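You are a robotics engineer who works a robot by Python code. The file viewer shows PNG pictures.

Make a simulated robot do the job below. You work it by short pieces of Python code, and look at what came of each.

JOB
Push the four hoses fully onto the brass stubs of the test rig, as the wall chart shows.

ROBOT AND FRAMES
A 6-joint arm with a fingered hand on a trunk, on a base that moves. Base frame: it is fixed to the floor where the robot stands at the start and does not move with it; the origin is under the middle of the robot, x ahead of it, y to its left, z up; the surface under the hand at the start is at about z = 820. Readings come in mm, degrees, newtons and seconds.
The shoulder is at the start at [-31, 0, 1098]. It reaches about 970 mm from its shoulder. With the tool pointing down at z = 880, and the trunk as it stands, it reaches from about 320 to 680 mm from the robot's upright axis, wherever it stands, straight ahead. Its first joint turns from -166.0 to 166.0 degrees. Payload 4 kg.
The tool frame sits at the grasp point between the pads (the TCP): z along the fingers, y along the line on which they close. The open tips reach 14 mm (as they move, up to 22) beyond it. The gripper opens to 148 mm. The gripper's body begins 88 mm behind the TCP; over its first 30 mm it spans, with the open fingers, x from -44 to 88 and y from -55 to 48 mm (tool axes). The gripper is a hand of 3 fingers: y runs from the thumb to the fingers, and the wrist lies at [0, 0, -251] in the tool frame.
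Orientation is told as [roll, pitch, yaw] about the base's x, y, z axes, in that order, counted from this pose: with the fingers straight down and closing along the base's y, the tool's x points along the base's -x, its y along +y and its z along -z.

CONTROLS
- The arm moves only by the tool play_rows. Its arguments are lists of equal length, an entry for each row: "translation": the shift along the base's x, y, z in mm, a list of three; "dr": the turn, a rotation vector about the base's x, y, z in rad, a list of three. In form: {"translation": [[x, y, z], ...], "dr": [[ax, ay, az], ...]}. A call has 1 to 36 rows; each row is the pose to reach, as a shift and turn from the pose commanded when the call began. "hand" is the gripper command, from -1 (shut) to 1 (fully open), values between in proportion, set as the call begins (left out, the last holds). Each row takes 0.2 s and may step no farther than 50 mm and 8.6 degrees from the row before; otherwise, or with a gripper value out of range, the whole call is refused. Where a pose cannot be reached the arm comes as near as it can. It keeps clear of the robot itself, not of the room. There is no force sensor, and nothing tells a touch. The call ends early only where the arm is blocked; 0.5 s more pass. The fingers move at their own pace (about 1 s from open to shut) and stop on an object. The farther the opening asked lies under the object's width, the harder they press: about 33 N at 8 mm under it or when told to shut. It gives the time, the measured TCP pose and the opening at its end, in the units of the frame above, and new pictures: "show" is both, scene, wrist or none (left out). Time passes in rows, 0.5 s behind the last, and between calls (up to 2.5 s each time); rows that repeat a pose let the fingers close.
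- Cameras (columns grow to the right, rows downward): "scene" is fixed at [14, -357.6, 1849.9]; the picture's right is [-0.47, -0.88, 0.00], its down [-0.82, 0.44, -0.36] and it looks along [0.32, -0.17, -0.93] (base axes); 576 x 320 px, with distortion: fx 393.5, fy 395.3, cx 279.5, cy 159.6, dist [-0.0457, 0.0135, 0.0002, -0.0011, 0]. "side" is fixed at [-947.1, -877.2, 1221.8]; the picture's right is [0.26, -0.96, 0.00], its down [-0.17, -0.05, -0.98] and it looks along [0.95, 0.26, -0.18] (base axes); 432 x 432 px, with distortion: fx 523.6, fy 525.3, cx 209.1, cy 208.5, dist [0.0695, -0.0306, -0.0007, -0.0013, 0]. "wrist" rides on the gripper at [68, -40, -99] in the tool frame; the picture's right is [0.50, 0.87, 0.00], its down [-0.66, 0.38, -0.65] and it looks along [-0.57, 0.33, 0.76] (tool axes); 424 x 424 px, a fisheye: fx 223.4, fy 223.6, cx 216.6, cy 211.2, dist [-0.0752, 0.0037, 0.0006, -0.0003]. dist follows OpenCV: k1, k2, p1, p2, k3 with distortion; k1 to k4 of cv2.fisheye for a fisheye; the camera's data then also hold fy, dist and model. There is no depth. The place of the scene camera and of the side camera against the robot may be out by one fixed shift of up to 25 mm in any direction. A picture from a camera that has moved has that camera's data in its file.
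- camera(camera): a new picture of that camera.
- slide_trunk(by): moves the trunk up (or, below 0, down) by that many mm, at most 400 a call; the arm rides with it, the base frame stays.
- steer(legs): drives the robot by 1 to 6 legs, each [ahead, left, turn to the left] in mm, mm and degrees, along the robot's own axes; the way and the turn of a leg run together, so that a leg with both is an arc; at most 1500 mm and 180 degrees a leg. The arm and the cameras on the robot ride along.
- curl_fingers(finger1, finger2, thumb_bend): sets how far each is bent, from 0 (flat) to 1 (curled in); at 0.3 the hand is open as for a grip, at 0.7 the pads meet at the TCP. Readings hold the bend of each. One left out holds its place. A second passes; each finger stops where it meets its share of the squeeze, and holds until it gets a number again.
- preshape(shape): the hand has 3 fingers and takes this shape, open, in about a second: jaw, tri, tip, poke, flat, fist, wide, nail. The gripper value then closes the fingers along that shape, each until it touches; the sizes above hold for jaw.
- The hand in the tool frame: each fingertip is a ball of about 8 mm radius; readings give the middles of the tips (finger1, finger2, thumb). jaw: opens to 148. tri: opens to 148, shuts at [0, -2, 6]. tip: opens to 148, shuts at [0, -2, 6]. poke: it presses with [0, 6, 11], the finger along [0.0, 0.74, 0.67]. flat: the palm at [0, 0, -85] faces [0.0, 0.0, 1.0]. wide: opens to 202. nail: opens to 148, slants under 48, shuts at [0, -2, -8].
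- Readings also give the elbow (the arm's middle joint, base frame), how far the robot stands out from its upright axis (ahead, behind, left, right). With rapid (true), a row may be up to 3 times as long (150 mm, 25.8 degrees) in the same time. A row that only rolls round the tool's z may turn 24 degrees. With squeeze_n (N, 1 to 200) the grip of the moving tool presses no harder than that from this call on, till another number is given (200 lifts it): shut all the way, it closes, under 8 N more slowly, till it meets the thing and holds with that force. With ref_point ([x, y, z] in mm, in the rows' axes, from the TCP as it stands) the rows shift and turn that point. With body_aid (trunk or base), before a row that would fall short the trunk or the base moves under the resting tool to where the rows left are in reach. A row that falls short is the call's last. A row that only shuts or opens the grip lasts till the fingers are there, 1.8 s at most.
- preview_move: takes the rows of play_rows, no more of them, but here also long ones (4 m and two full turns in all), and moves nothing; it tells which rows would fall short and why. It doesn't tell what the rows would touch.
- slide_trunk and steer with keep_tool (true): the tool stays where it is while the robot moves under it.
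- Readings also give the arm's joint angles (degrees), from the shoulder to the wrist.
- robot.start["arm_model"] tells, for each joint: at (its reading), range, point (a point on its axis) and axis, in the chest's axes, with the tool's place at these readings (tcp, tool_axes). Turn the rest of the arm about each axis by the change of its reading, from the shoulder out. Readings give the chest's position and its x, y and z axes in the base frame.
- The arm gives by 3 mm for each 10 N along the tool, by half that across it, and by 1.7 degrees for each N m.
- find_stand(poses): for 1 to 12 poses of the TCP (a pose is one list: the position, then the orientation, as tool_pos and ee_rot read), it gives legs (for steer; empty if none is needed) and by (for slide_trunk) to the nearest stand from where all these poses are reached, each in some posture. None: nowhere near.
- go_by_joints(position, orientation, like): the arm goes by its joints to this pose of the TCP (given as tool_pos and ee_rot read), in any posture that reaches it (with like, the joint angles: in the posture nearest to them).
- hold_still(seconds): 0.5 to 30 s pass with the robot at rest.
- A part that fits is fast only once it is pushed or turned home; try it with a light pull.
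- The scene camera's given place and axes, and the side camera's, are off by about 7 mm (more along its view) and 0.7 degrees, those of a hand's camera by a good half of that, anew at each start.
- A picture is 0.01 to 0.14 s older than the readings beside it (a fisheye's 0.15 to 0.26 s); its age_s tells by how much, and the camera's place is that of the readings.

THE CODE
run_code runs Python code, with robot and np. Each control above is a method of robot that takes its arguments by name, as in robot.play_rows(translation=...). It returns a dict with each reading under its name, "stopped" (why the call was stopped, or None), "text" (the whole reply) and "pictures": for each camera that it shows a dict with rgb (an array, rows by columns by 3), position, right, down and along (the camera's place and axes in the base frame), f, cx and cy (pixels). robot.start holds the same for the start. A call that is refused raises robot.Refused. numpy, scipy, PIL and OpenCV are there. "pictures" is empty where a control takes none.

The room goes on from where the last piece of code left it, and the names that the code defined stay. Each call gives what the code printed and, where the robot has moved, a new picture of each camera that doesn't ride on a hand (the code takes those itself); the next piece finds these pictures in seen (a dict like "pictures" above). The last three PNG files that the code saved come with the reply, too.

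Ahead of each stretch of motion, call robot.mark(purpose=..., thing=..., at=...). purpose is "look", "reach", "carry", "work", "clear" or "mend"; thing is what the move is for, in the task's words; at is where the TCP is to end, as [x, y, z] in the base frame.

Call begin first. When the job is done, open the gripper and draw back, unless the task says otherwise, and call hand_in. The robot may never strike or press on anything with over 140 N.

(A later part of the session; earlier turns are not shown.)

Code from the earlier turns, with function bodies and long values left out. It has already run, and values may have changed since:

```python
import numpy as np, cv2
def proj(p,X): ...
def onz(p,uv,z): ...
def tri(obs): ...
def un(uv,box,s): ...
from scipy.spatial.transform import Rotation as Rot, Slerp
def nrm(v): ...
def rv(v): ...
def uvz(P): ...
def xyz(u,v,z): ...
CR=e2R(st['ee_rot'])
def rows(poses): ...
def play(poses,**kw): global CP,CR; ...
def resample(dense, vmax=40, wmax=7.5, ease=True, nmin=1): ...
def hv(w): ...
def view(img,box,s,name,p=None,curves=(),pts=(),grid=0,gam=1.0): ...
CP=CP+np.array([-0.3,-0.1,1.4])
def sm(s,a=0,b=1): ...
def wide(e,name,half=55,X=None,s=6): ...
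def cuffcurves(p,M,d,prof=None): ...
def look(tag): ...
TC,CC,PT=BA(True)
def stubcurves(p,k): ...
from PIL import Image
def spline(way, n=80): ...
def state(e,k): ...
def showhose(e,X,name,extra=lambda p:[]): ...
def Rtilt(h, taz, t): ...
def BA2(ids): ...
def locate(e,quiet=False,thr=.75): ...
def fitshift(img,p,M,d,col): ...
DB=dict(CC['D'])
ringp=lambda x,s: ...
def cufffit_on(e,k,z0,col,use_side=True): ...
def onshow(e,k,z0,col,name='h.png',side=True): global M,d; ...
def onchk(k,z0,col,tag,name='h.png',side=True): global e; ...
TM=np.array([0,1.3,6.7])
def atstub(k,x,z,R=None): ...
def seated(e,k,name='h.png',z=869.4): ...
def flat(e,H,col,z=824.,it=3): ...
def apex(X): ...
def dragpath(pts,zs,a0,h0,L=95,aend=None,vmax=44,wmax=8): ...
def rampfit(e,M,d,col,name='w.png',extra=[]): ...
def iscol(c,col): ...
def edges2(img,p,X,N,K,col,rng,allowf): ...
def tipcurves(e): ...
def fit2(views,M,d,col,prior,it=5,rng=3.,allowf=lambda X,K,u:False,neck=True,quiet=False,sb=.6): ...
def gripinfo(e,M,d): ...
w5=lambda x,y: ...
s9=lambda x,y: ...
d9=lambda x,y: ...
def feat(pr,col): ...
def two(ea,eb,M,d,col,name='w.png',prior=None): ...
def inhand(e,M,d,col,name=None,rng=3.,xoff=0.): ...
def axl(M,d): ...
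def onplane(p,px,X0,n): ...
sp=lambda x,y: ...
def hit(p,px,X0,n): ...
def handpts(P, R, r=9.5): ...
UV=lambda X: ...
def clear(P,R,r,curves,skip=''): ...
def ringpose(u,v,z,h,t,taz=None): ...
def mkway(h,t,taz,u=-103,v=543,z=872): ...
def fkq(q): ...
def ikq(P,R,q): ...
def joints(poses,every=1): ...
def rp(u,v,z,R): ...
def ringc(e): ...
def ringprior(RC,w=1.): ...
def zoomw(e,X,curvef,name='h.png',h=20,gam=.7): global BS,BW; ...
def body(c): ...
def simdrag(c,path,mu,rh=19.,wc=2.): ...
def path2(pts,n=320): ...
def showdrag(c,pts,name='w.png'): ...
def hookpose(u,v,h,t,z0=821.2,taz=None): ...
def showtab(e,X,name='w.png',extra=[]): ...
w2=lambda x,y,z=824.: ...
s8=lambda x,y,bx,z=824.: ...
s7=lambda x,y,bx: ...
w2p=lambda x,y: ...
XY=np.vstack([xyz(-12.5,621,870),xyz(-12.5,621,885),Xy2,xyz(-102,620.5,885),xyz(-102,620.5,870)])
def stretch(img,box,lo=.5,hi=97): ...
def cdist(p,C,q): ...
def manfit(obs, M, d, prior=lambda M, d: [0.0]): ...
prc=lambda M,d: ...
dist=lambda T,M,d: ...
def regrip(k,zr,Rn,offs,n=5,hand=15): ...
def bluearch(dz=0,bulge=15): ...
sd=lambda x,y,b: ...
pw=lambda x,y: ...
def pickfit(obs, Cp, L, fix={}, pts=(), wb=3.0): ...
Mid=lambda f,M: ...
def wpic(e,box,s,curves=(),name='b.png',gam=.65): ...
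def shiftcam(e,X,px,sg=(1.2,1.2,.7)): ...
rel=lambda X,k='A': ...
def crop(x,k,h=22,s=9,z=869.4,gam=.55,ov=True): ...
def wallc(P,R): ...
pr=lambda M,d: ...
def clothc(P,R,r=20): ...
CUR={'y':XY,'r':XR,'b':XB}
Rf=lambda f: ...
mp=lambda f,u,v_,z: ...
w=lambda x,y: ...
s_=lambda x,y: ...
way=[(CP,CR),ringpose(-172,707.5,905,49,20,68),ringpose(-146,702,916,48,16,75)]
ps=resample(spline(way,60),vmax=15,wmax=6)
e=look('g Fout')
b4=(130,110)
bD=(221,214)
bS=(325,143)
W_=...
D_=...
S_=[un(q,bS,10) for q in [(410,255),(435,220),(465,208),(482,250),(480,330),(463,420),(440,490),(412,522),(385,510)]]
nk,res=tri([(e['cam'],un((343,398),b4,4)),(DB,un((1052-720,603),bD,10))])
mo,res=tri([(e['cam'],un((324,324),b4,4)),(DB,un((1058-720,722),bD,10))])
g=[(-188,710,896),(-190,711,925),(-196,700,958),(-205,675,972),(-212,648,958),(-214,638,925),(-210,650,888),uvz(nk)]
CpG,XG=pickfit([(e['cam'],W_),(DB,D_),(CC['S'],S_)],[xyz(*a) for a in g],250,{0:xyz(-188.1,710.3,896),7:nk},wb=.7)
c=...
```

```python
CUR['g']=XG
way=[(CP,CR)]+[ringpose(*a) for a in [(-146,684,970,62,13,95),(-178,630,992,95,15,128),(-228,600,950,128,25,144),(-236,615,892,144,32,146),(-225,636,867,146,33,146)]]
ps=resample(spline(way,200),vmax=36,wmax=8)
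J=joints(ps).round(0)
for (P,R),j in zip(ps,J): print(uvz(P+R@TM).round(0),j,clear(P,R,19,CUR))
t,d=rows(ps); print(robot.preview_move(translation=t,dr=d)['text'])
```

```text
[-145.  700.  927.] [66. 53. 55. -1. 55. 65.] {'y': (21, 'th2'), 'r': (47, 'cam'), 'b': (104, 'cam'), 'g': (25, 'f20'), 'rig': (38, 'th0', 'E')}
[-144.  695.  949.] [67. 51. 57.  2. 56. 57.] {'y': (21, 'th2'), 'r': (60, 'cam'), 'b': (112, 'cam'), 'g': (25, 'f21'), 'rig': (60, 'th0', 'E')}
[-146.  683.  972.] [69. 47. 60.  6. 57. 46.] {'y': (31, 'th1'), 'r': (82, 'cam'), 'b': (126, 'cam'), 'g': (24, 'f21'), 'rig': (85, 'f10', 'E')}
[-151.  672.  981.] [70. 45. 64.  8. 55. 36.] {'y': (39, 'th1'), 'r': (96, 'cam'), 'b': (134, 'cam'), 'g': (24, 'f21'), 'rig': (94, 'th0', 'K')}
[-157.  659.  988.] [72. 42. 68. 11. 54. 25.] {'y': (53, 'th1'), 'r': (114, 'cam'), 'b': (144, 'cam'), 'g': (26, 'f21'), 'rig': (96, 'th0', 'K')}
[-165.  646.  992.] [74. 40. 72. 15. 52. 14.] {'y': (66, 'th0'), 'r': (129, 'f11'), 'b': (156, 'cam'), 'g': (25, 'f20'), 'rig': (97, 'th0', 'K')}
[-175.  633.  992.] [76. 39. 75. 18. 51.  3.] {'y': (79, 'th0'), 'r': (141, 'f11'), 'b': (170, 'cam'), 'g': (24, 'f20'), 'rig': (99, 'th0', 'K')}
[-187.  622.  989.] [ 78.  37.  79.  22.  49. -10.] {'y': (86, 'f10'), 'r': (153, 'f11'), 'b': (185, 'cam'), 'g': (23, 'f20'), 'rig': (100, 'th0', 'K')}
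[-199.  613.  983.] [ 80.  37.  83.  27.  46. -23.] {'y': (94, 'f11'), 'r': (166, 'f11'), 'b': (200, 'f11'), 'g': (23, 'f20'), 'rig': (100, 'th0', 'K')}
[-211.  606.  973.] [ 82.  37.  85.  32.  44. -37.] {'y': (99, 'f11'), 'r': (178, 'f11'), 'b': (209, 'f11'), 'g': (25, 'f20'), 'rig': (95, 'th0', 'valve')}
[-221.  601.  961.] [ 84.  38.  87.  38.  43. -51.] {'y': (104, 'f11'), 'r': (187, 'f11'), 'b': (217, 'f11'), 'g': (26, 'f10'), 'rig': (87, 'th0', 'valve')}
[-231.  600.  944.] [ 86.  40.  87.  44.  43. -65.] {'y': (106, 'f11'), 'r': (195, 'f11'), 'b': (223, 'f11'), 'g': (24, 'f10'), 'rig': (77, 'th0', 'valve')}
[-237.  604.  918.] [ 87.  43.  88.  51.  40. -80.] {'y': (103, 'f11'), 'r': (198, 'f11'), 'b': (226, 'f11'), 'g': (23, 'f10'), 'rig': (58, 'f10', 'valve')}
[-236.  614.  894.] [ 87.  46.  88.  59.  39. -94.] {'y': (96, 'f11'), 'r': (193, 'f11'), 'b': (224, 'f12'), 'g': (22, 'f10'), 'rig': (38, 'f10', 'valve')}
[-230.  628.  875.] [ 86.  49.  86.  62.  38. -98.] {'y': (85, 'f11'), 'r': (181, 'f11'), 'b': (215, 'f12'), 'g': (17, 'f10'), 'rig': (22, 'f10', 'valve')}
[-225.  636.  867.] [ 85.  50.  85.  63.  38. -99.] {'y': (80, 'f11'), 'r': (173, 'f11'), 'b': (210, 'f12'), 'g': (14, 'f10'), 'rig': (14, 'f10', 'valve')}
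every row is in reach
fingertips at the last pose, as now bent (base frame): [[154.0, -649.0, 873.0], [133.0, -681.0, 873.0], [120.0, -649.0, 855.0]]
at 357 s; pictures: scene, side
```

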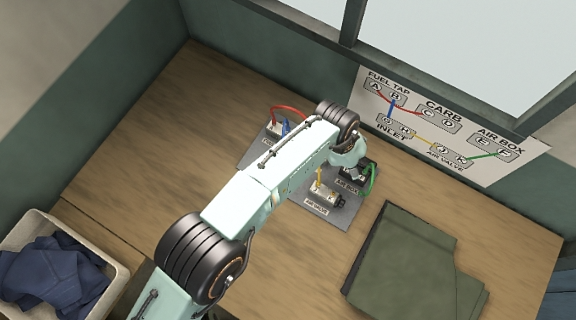

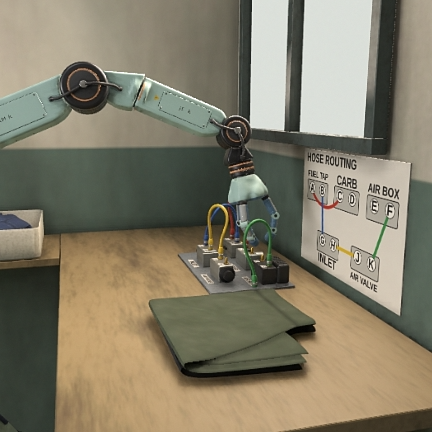

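```python
kn=[uvz(onz(CC['S'],un(q,bS,10),z)) for q,z in (((205,585),850),((178,640),850),((165,522),860))]; print(kn)
assert min(k[0] for k in kn)>-196
robot.mark(purpose='reach',thing='free end of the green hose',at=ringpose(-207.5,665,859,146,33,146)[0].round(0).tolist())
r=play(ps+[ps[-1]]*2,hand=hv(24))
e=look('g2 pre'); locate(e); print(uvz(ringc(e)))
Mf=xyz(-206.2,669,827.5); df=nrm(Mf-nk)
Image.fromarray(view(e['p']['rgb'],(110,100,350,380),4,None,e['cam'],[(XG,1)]+cuffcurves(e['cam'],Mf,df),gam=.65)).save('a.png')
wide(e,'b.png',36,xyz(-190,660,890),10)
```

```text
[array([-182.4,  627.7,  850. ]), array([-183.2,  611.3,  850. ]), array([-165.7,  634. ,  860. ])]
t=360.4 stop=None pos=[ 131.7 -656.4  871.2] err=[-0.2  1.8 -0.7] rot_err=[ 0.2 -0.   0.2] q=[ 84.9  50.4   0.   84.7  62.2  38.3 -98.2] w=24.1 bend=[0.64, 0.64, 0.63] tips=[[16.9, 9.9, 5.5], [-16.3, 10.1, 6.5], [-0.5, -19.0, 6.2]] chest=[-60.5, -0.5, 1104.2]
snap 178 g2 pre cam in tool [ 68.9 -39.2 -99.9]
locate ['tE', 'tJ', 'tK'] shift [1.55, -1.05, -0.24, -0.02, -0.03, 0.02] res 0.33 vs cmd [ 1.9 -0.9 -0.3]
[-223.6  634.1  866.7]
S box (320, 152) s 10
D box (212, 221) s 10
at 360 s; pictures: scene, side, a.png, b.png
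```

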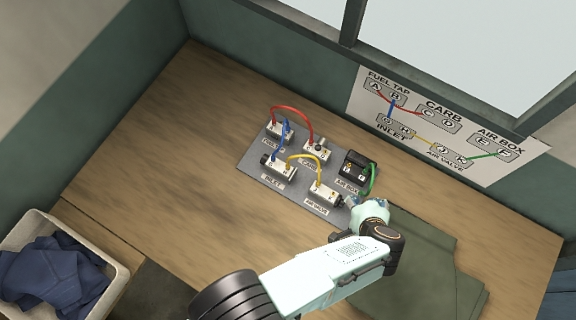

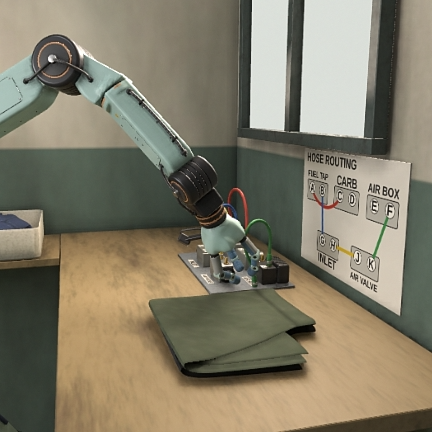

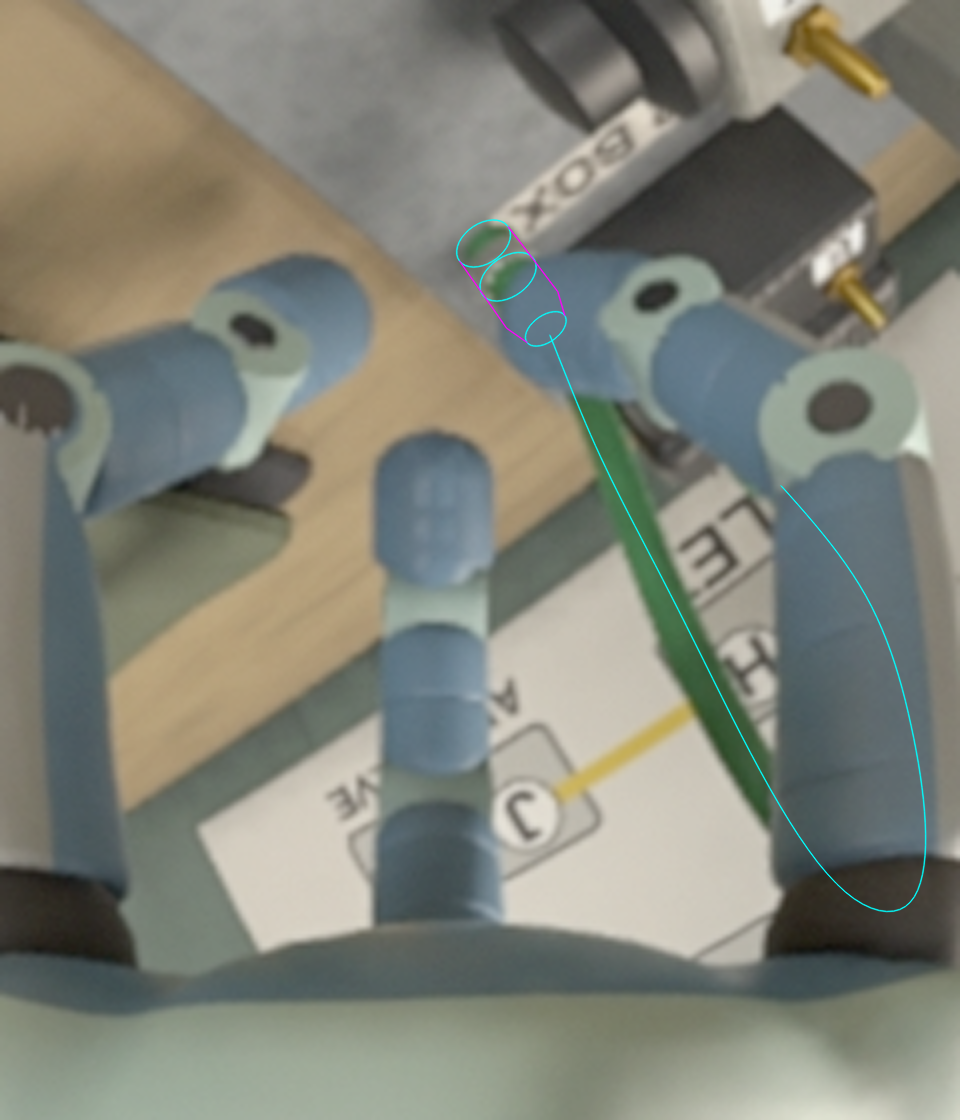

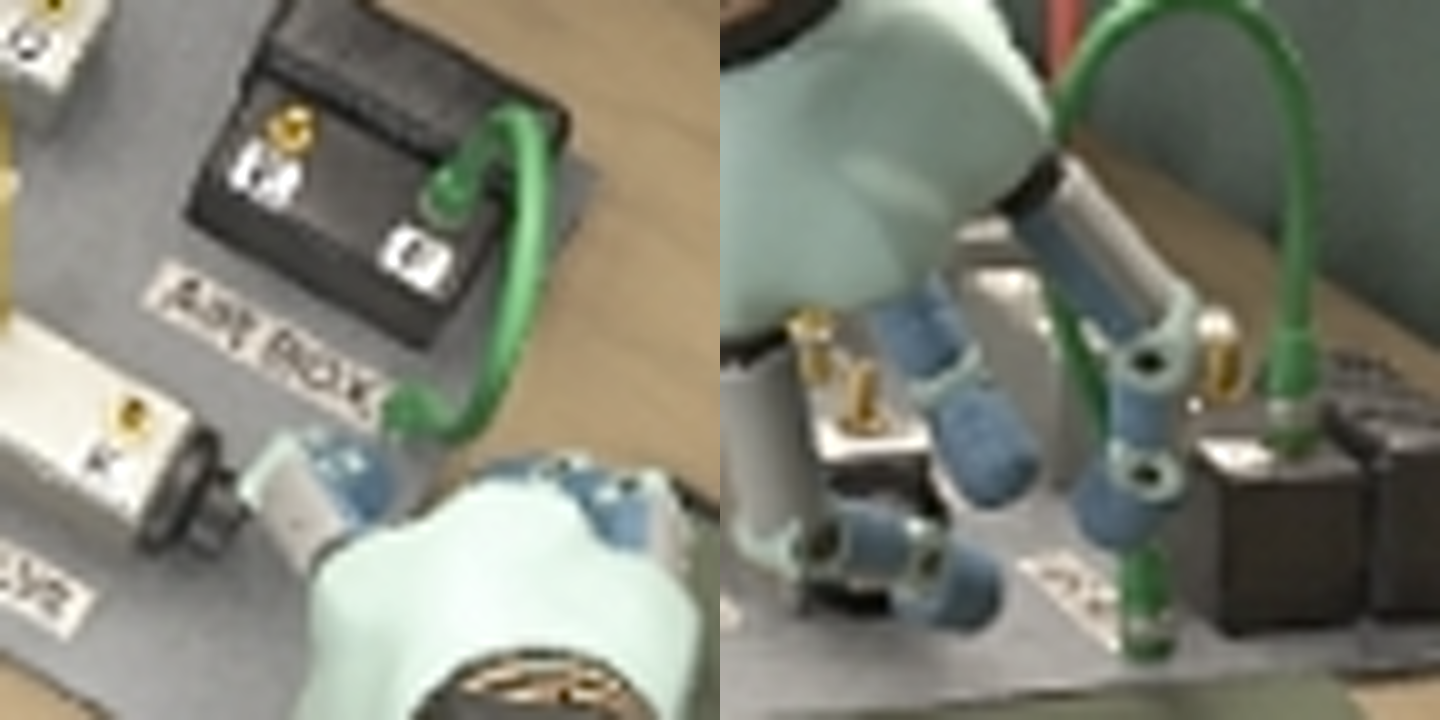

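```python
way=[(CP,CR),ringpose(-218,651,862,146,33,146),ringpose(-209.2,666.5,858.8,146,33,146)]
ps=resample(spline(way,40),vmax=13,wmax=8)
r=play(ps+[ps[-1]]*2)
e=look('g2 at'); locate(e); print(uvz(ringc(e)))
wpic(e,(160,130,290,290),6,[(XG,1)]+cuffcurves(e['cam'],Mf,df),name='a.png')
wide(e,'b.png',24,xyz(-205,668,870),15)
```

```text
t=361.9 stop=None pos=[ 160.2 -674.3  863.9] err=[-1.   1.8  0.2] rot_err=[ 0.2 -0.   0.2] q=[ 82.3  53.5   0.   78.8  59.7  38.  -92.7] w=24.1 bend=[0.64, 0.64, 0.63] tips=[[16.9, 9.9, 5.5], [-16.3, 10.1, 6.5], [-0.5, -19.0, 6.2]] chest=[-60.5, -0.5, 1104.2]
snap 179 g2 at cam in tool [ 68.4 -39.8 -98.3]
locate ['tD', 'tE', 'tJ', 'tK'] shift [1.76, -0.49, -0.07, -0.02, -0.07, 0.13] res 0.22 vs cmd [ 1.5 -1.5  0. ]
[-208.3  664.   858.8]
(160, 130, 290, 290) 6
S box (337, 166) s 15
D box (230, 244) s 15
at 362 s; pictures: scene, side, a.png, b.png
```

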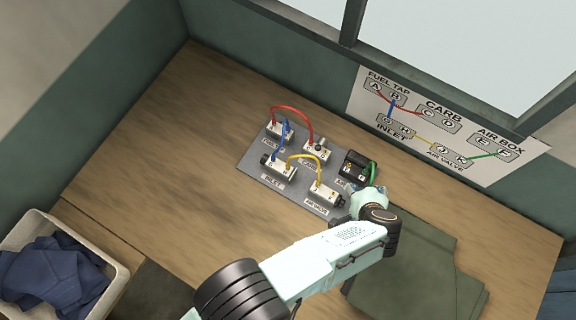

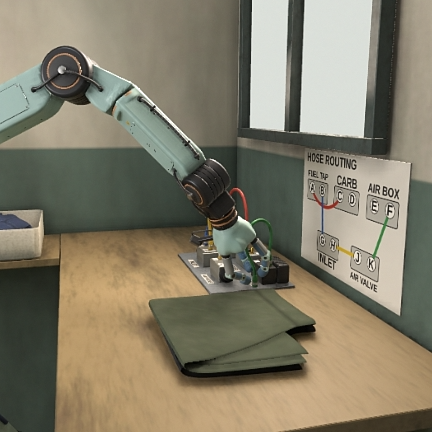

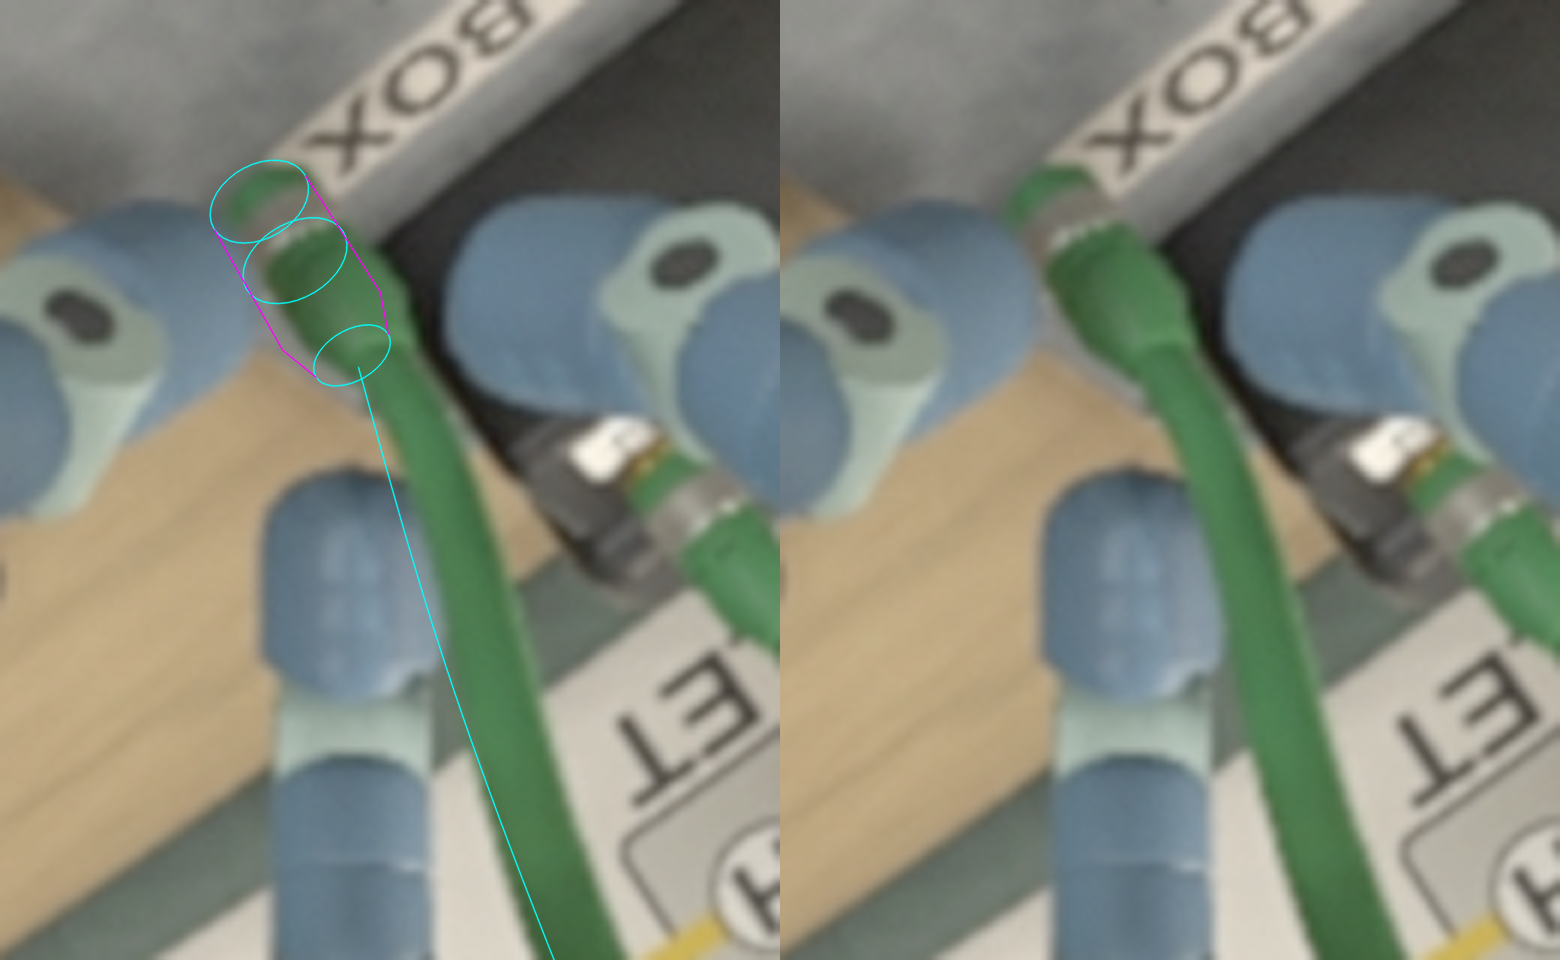

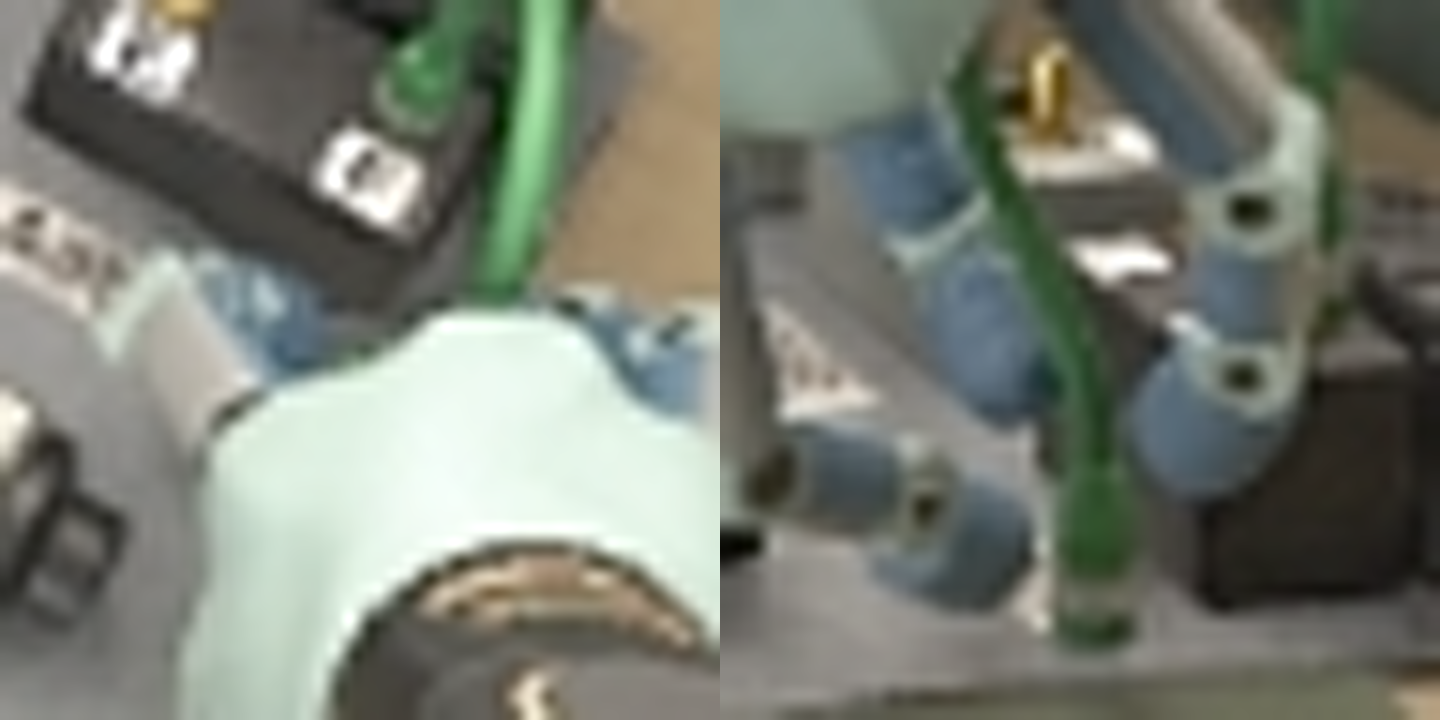

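```python
P0=CP+xyz(1,2.6,.5)
r=play([(P0,CR)]); r=play([(P0,CR)],hand=-1,squeeze_n=200)
robot.mark(purpose='carry',thing='free end of the green hose to stub K',at=(PT['K']+[0,0,42]).round(0).tolist())
e=look('g2 grip'); locate(e); print(uvz(ringc(e)))
wpic(e,(160,130,290,290),6,[],name='a.png')
wide(e,'b.png',24,xyz(-205,668,870),15)
```

```text
t=362.4 stop=None pos=[ 162.9 -677.   862.4] err=[-0.5  0.8 -1.8] rot_err=[ 0.2 -0.   0.2] q=[ 82.1  53.8   0.   78.   59.3  38.1 -92. ] w=24.1 bend=[0.64, 0.64, 0.63] tips=[[16.9, 9.9, 5.5], [-16.3, 10.1, 6.5], [-0.5, -19.0, 6.2]] chest=[-60.4, -0.6, 1104.2]
t=363.9 stop=None pos=[ 162.1 -676.4  863.3] err=[-1.3  1.4 -0.9] rot_err=[ 0.2 -0.1  0.1] q=[ 82.2  53.7   0.   78.1  59.4  38.1 -92.2] w=0.0 bend=[0.67, 0.68, 0.7] tips=[[11.1, 6.2, 7.3], [-7.7, 5.0, 6.9], [-0.5, -7.0, 7.0]] chest=[-60.5, -0.4, 1104.2]
snap 180 g2 grip cam in tool [ 68.3 -37.3 -99.9]
locate ['tD', 'tE', 'tJ', 'tK'] shift [0.64, 0.2, 1.04, -0.06, -0.06, 0.15] res 0.22 vs cmd [ 0.4 -1.9  1.6]
[-207.1  667.2  860.7]
(160, 130, 290, 290) 6
S box (337, 166) s 15
D box (230, 244) s 15
at 364 s; pictures: scene, side, a.png, b.png
```

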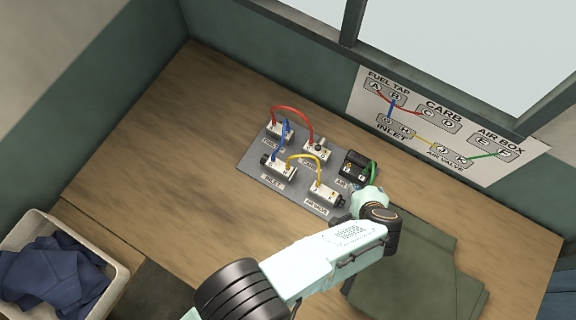

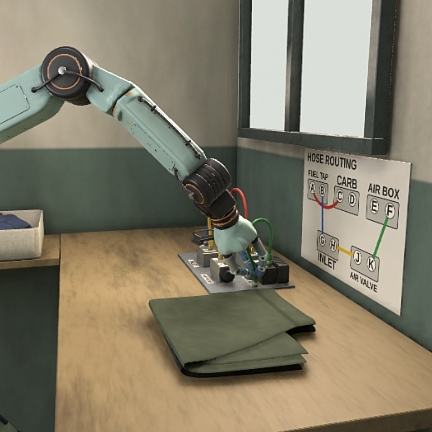

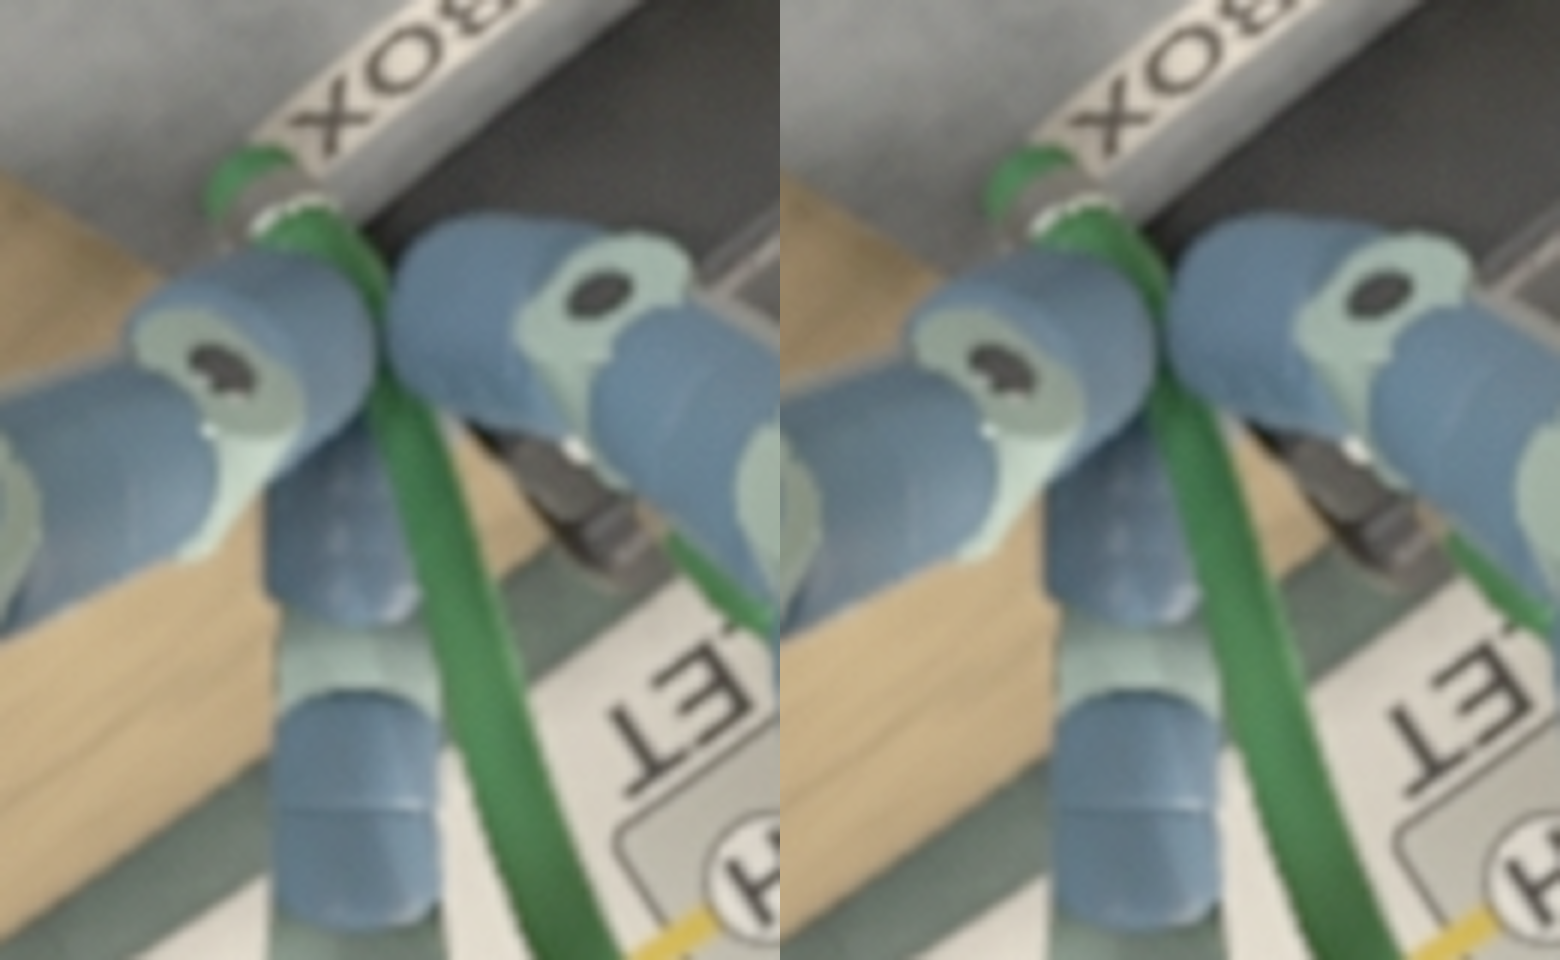

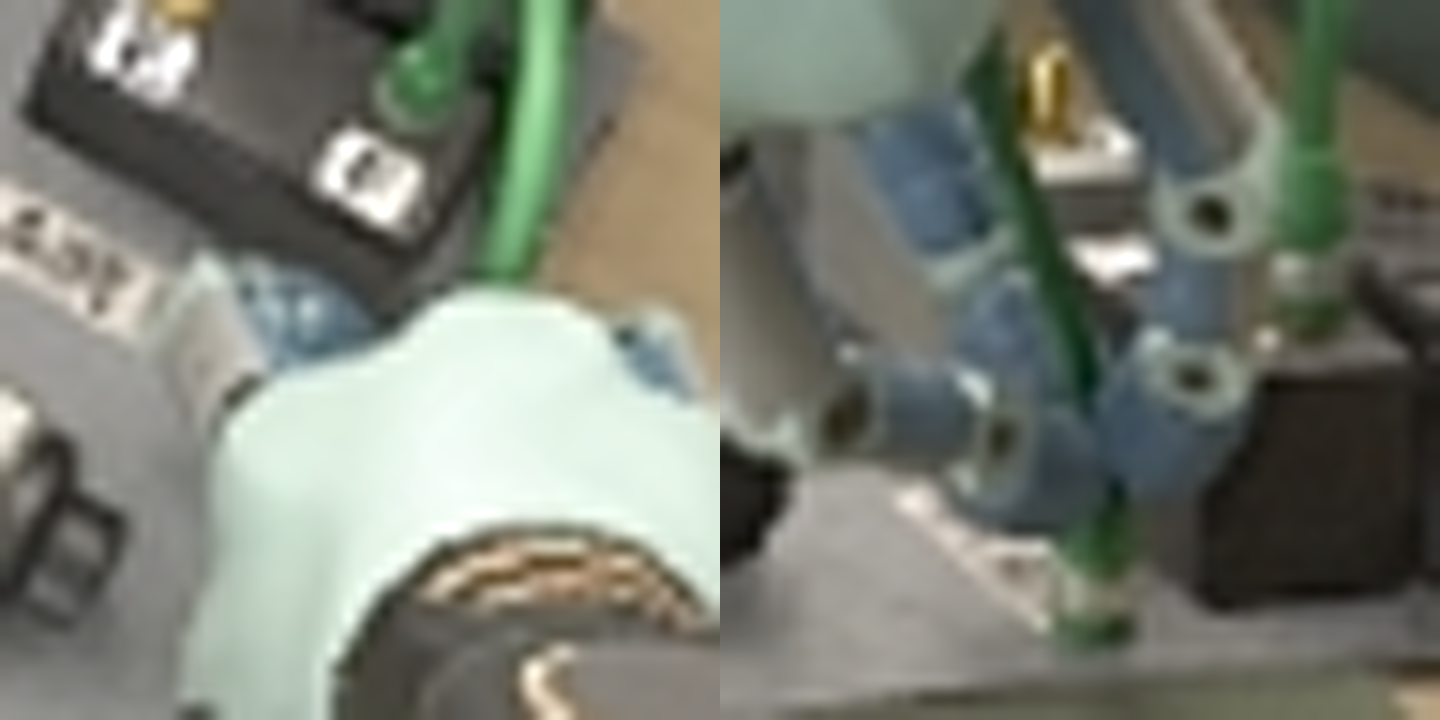

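```python
way=[(CP,CR)]+[ringpose(*a) for a in [(-205,664,888,140,28,143),(-183,645,920,120,19,132),(-146.5,619,928,102,11,112)]]
ps=resample(spline(way,120),vmax=20,wmax=7)
J=joints(ps).round(0)
for (P,R),j in zip(ps,J): print(uvz(P+R@TM).round(0),j,clear(P,R,10,{'y':XY}))
t,d=rows(ps); pv=robot.preview_move(translation=t,dr=d)['text']; print(pv)
assert 'every row' in pv
r=play(ps+[ps[-1]]*2)
e=look('g2 hover'); locate(e); rc=ringc(e); print(rel(rc,'K'))
d=e['R'][:,2]; M=rc+33*d
zoomw(e,M,lambda p:cuffcurves(p,M,d)+stubcurves(p,'K'),h=30)
wide(e,'b.png',40,xyz(-160,660,925),9)
```

```text
[-208.  668.  865.] [ 82.  53.  78.  57.  38. -88.] {'y': (70, 'f12'), 'rig': (9, 'f10', 'air')}
[-207.  666.  879.] [ 81.  51.  78.  51.  38. -80.] {'y': (70, 'f12'), 'rig': (15, 'f10', 'air')}
[-203.  662.  893.] [ 80.  49.  78.  44.  38. -68.] {'y': (68, 'f12'), 'rig': (27, 'f20', 'air')}
[-198.  658.  904.] [ 79.  47.  78.  38.  39. -56.] {'y': (65, 'f12'), 'rig': (30, 'th0', 'valve')}
[-191.  652.  913.] [ 78.  46.  78.  32.  39. -44.] {'y': (61, 'f12'), 'rig': (35, 'th0', 'valve')}
[-183.  645.  920.] [ 77.  44.  79.  27.  41. -33.] {'y': (55, 'f11'), 'rig': (42, 'th0', 'K')}
[-172.  637.  925.] [ 75.  43.  79.  21.  42. -22.] {'y': (46, 'f11'), 'rig': (37, 'th0', 'K')}
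[-160.  628.  927.] [ 73.  42.  80.  17.  43. -11.] {'y': (36, 'f11'), 'rig': (35, 'th0', 'K')}
[-151.  622.  928.] [72. 41. 80. 14. 45. -3.] {'y': (28, 'f11'), 'rig': (35, 'th0', 'K')}
[-146.  619.  928.] [71. 41. 80. 12. 46.  0.] {'y': (25, 'f11'), 'rig': (36, 'th0', 'K')}
every row is in reach
fingertips at the last pose, as now bent (base frame): [[207.0, -608.0, 929.0], [188.0, -611.0, 928.0], [193.0, -598.0, 926.0]]
t=366.8 stop=None pos=[ 193.5 -603.6  932.4] err=[-0.1 -0.3 -1.9] rot_err=[-0.   0.2  0. ] q=[71.  41.3  0.  79.5 12.  45.8  0.4] w=0.0 bend=[0.69, 0.71, 0.7] tips=[[9.2, 5.2, 5.5], [-6.1, 2.7, 5.8], [0.4, -5.5, 6.8]] chest=[-60.4, -0.6, 1104.2]
snap 181 g2 hover cam in tool [ 67.4 -37.7 -99.2]
locate ['tC', 'tD', 'tE', 'tJ', 'tK', 'l3', 'l4', 'l5'] shift [0.59, 0.21, -0.73, 0.05, 0.0, 0.07] res 0.21 vs cmd [-0.2  0.2 -1.9]
[0.5, -1.8, 926.7]
BW (189, 136, 249, 196) s 10 BS (217, 241, 237, 261) s 30
S box (308, 138) s 9
D box (204, 199) s 9
at 367 s; pictures: scene, side, h.png, b.png
```

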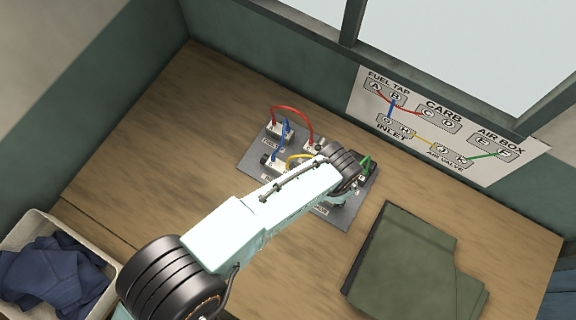

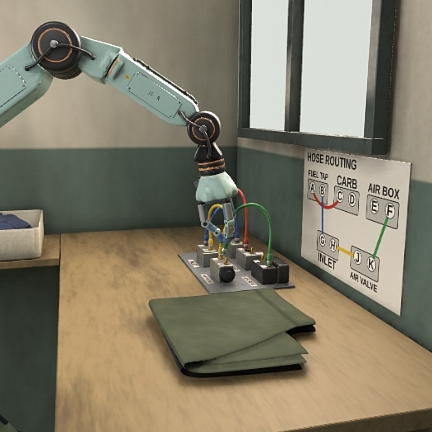

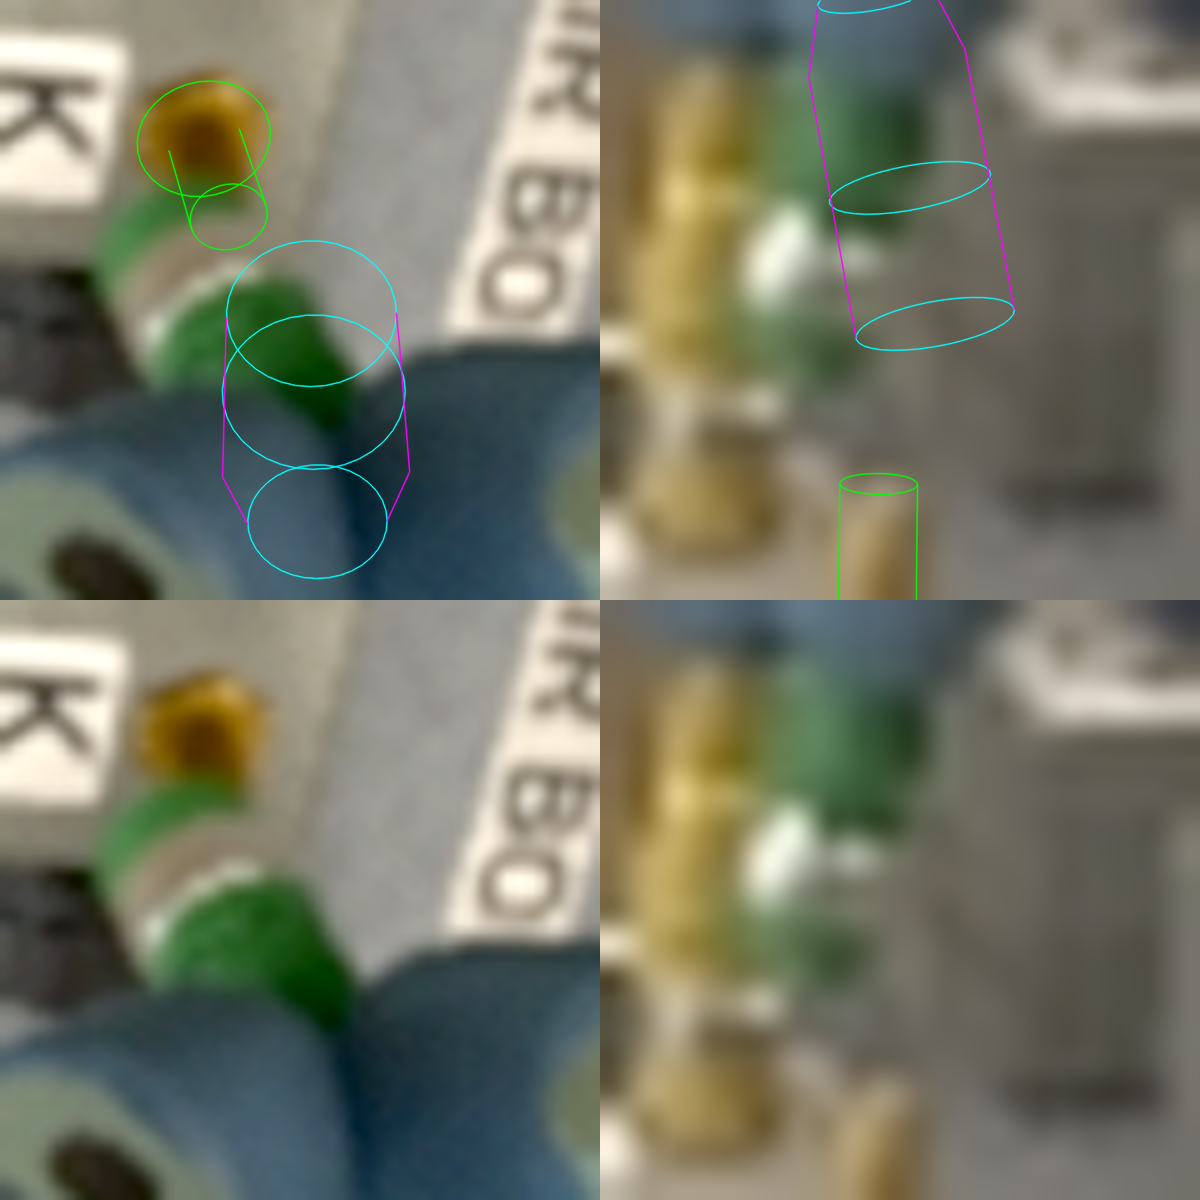

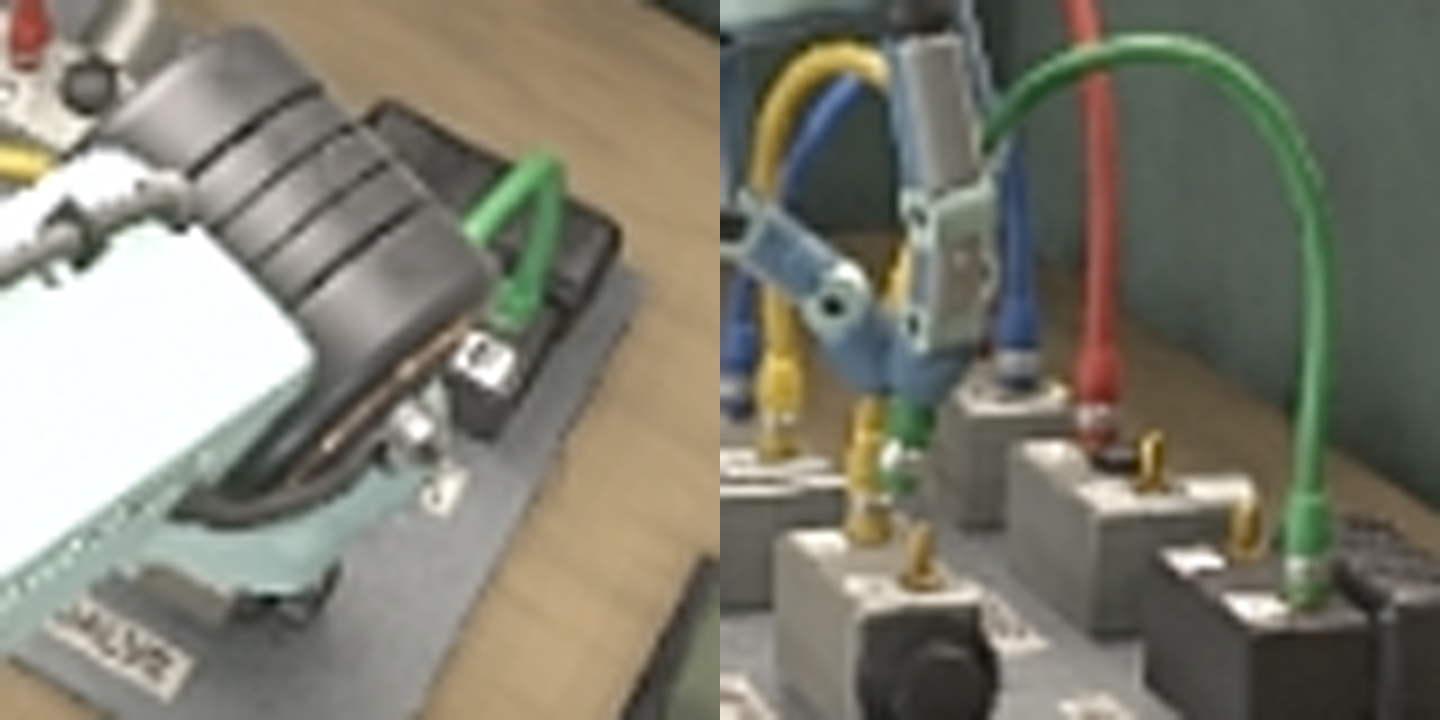

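```python
w=lambda x,y:un((x,y),BW,10); s_=lambda x,y:un((x-600,y),BS,30)
obs=[(e['cam'],w(*q),('ring',0,6.2),.4) for q in [(96,262),(122,212),(175,180),(230,184)]]+[(e['cam'],w(*q),'sil',.4) for q in [(112,315),(150,385),(275,238),(320,305),(352,385)]]+[(DB,s_(*q),'sil',.35) for q in [(728,320),(760,150),(875,355),(912,230),(932,120)]]+[(DB,s_(797,362),('ax',0),.4)]
M,d=manfit(obs,rc+xyz(2,-7,-33),xyz(.05,-.2,-1),prior=lambda M,d:list(np.cross(d,rc-M)/2.))
Mt=e['R'].T@(M-e['P']); dt=e['R'].T@d; state(e,'K'); print('ring l',(M-rc)@d, 'off',np.linalg.norm(np.cross(d,rc-M)))
zoomw(e,M-6*d,lambda p:cuffcurves(p,M,d)+stubcurves(p,'K'),h=30)
```

```text
res [-0.3, 0.4, -0.1, 0.0, 1.1, 0.1, -0.3, -1.9, 0.9, 0.3, -0.0, -0.6, 0.5, 0.3, 0.2, -0.3, 1.1, 0.5, 0.1] sd uvz [0.4 0.2 0.6]
mouth-stub [2.59, -5.69, 9.68] z 891.4 dir [0.064, -0.175, -0.983]
ring l 35.46512526045241 off 2.4035751161092986
BW (179, 135, 239, 195) s 10 BS (213, 239, 233, 259) s 30
at 367 s; pictures: h.png
```

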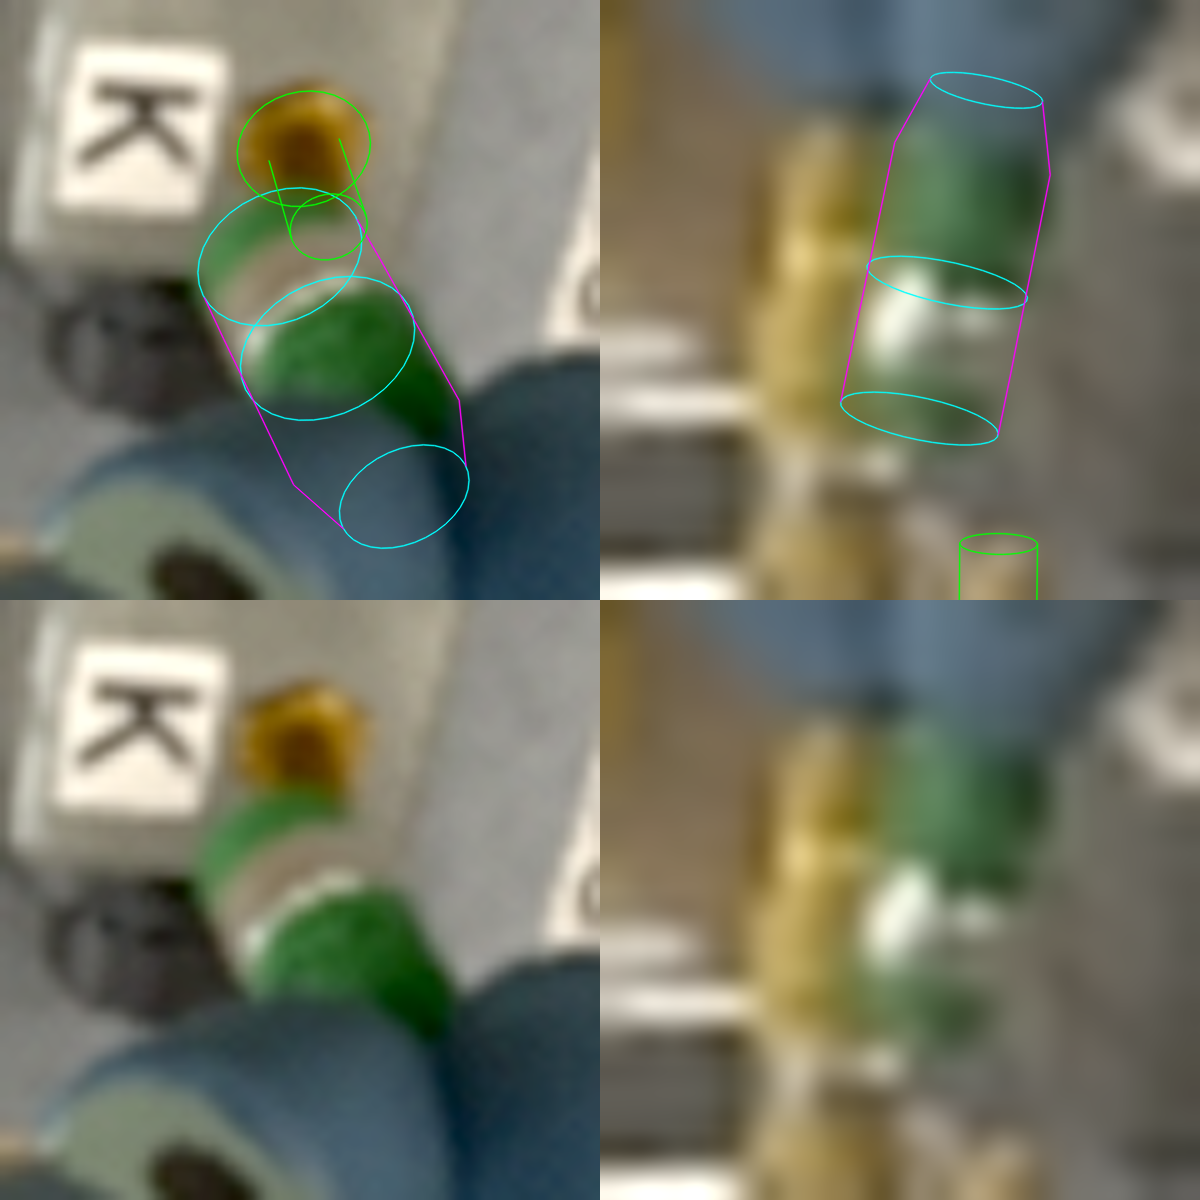

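```python
Rn=Rtilt(102,108,19); offP=e['P']-e['CP']; offP[2]=-.5
print(uvz(Rn@dt*100))
Pn=PT['K']+[0,0,5]-Rn@Mt-offP
print(uvz(Pn+Rn@TM),joints([(Pn,Rn)]).round(0),clear(Pn-[0,0,20],Rn,10,{'y':XY},'K'))
v=Rot.from_matrix(Rn@CR.T).as_rotvec(); M0=CP+CR@Mt; M1=Pn+Rn@Mt
ps=[]
for k in range(1,4):
    f=sm(k/3); R=rv(v*f)@CR; Mk=M0+(M1-M0)*[f,f,f**2]; ps.append((Mk-R@Mt,R))
r=play(ps+[ps[-1]]*2)
e=look('g2 near'); locate(e); M,d=state(e,'K')
zoomw(e,M-4*d,lambda p:cuffcurves(p,M,d)+stubcurves(p,'K'),h=30)
```

```text
[  2.3  -3.9 -99.9]
[-147.7  619.9  922.2] [[71. 38. 89. 14. 32. -2.]] {'y': (16, 'f11'), 'rig': (22, 'th0', 'cK')}
t=368.3 stop=None pos=[ 193.9 -602.8  927.4] err=[ 1.1  1.  -0.7] rot_err=[-0.2  0.   0.2] q=[70.4 37.6  0.  89.3 14.1 31.5 -1.8] w=0.0 bend=[0.69, 0.71, 0.7] tips=[[8.0, 6.1, 5.8], [-5.0, 2.0, 5.9], [0.1, -4.3, 5.2]] chest=[-60.4, -0.6, 1104.2]
snap 182 g2 near cam in tool [ 68.4 -39.  -99.8]
locate ['tC', 'tD', 'tE', 'tJ', 'tK', 'l3', 'l4'] shift [0.96, -0.65, -0.56, 0.05, -0.0, 0.03] res 0.15 vs cmd [ 1.8  0.4 -0.5]
mouth-stub [2.03, 0.24, 5.02] z 886.7 dir [0.022, -0.037, -0.999]
BW (178, 133, 238, 193) s 10 BS (215, 242, 235, 262) s 30
at 368 s; pictures: scene, side, h.png
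```

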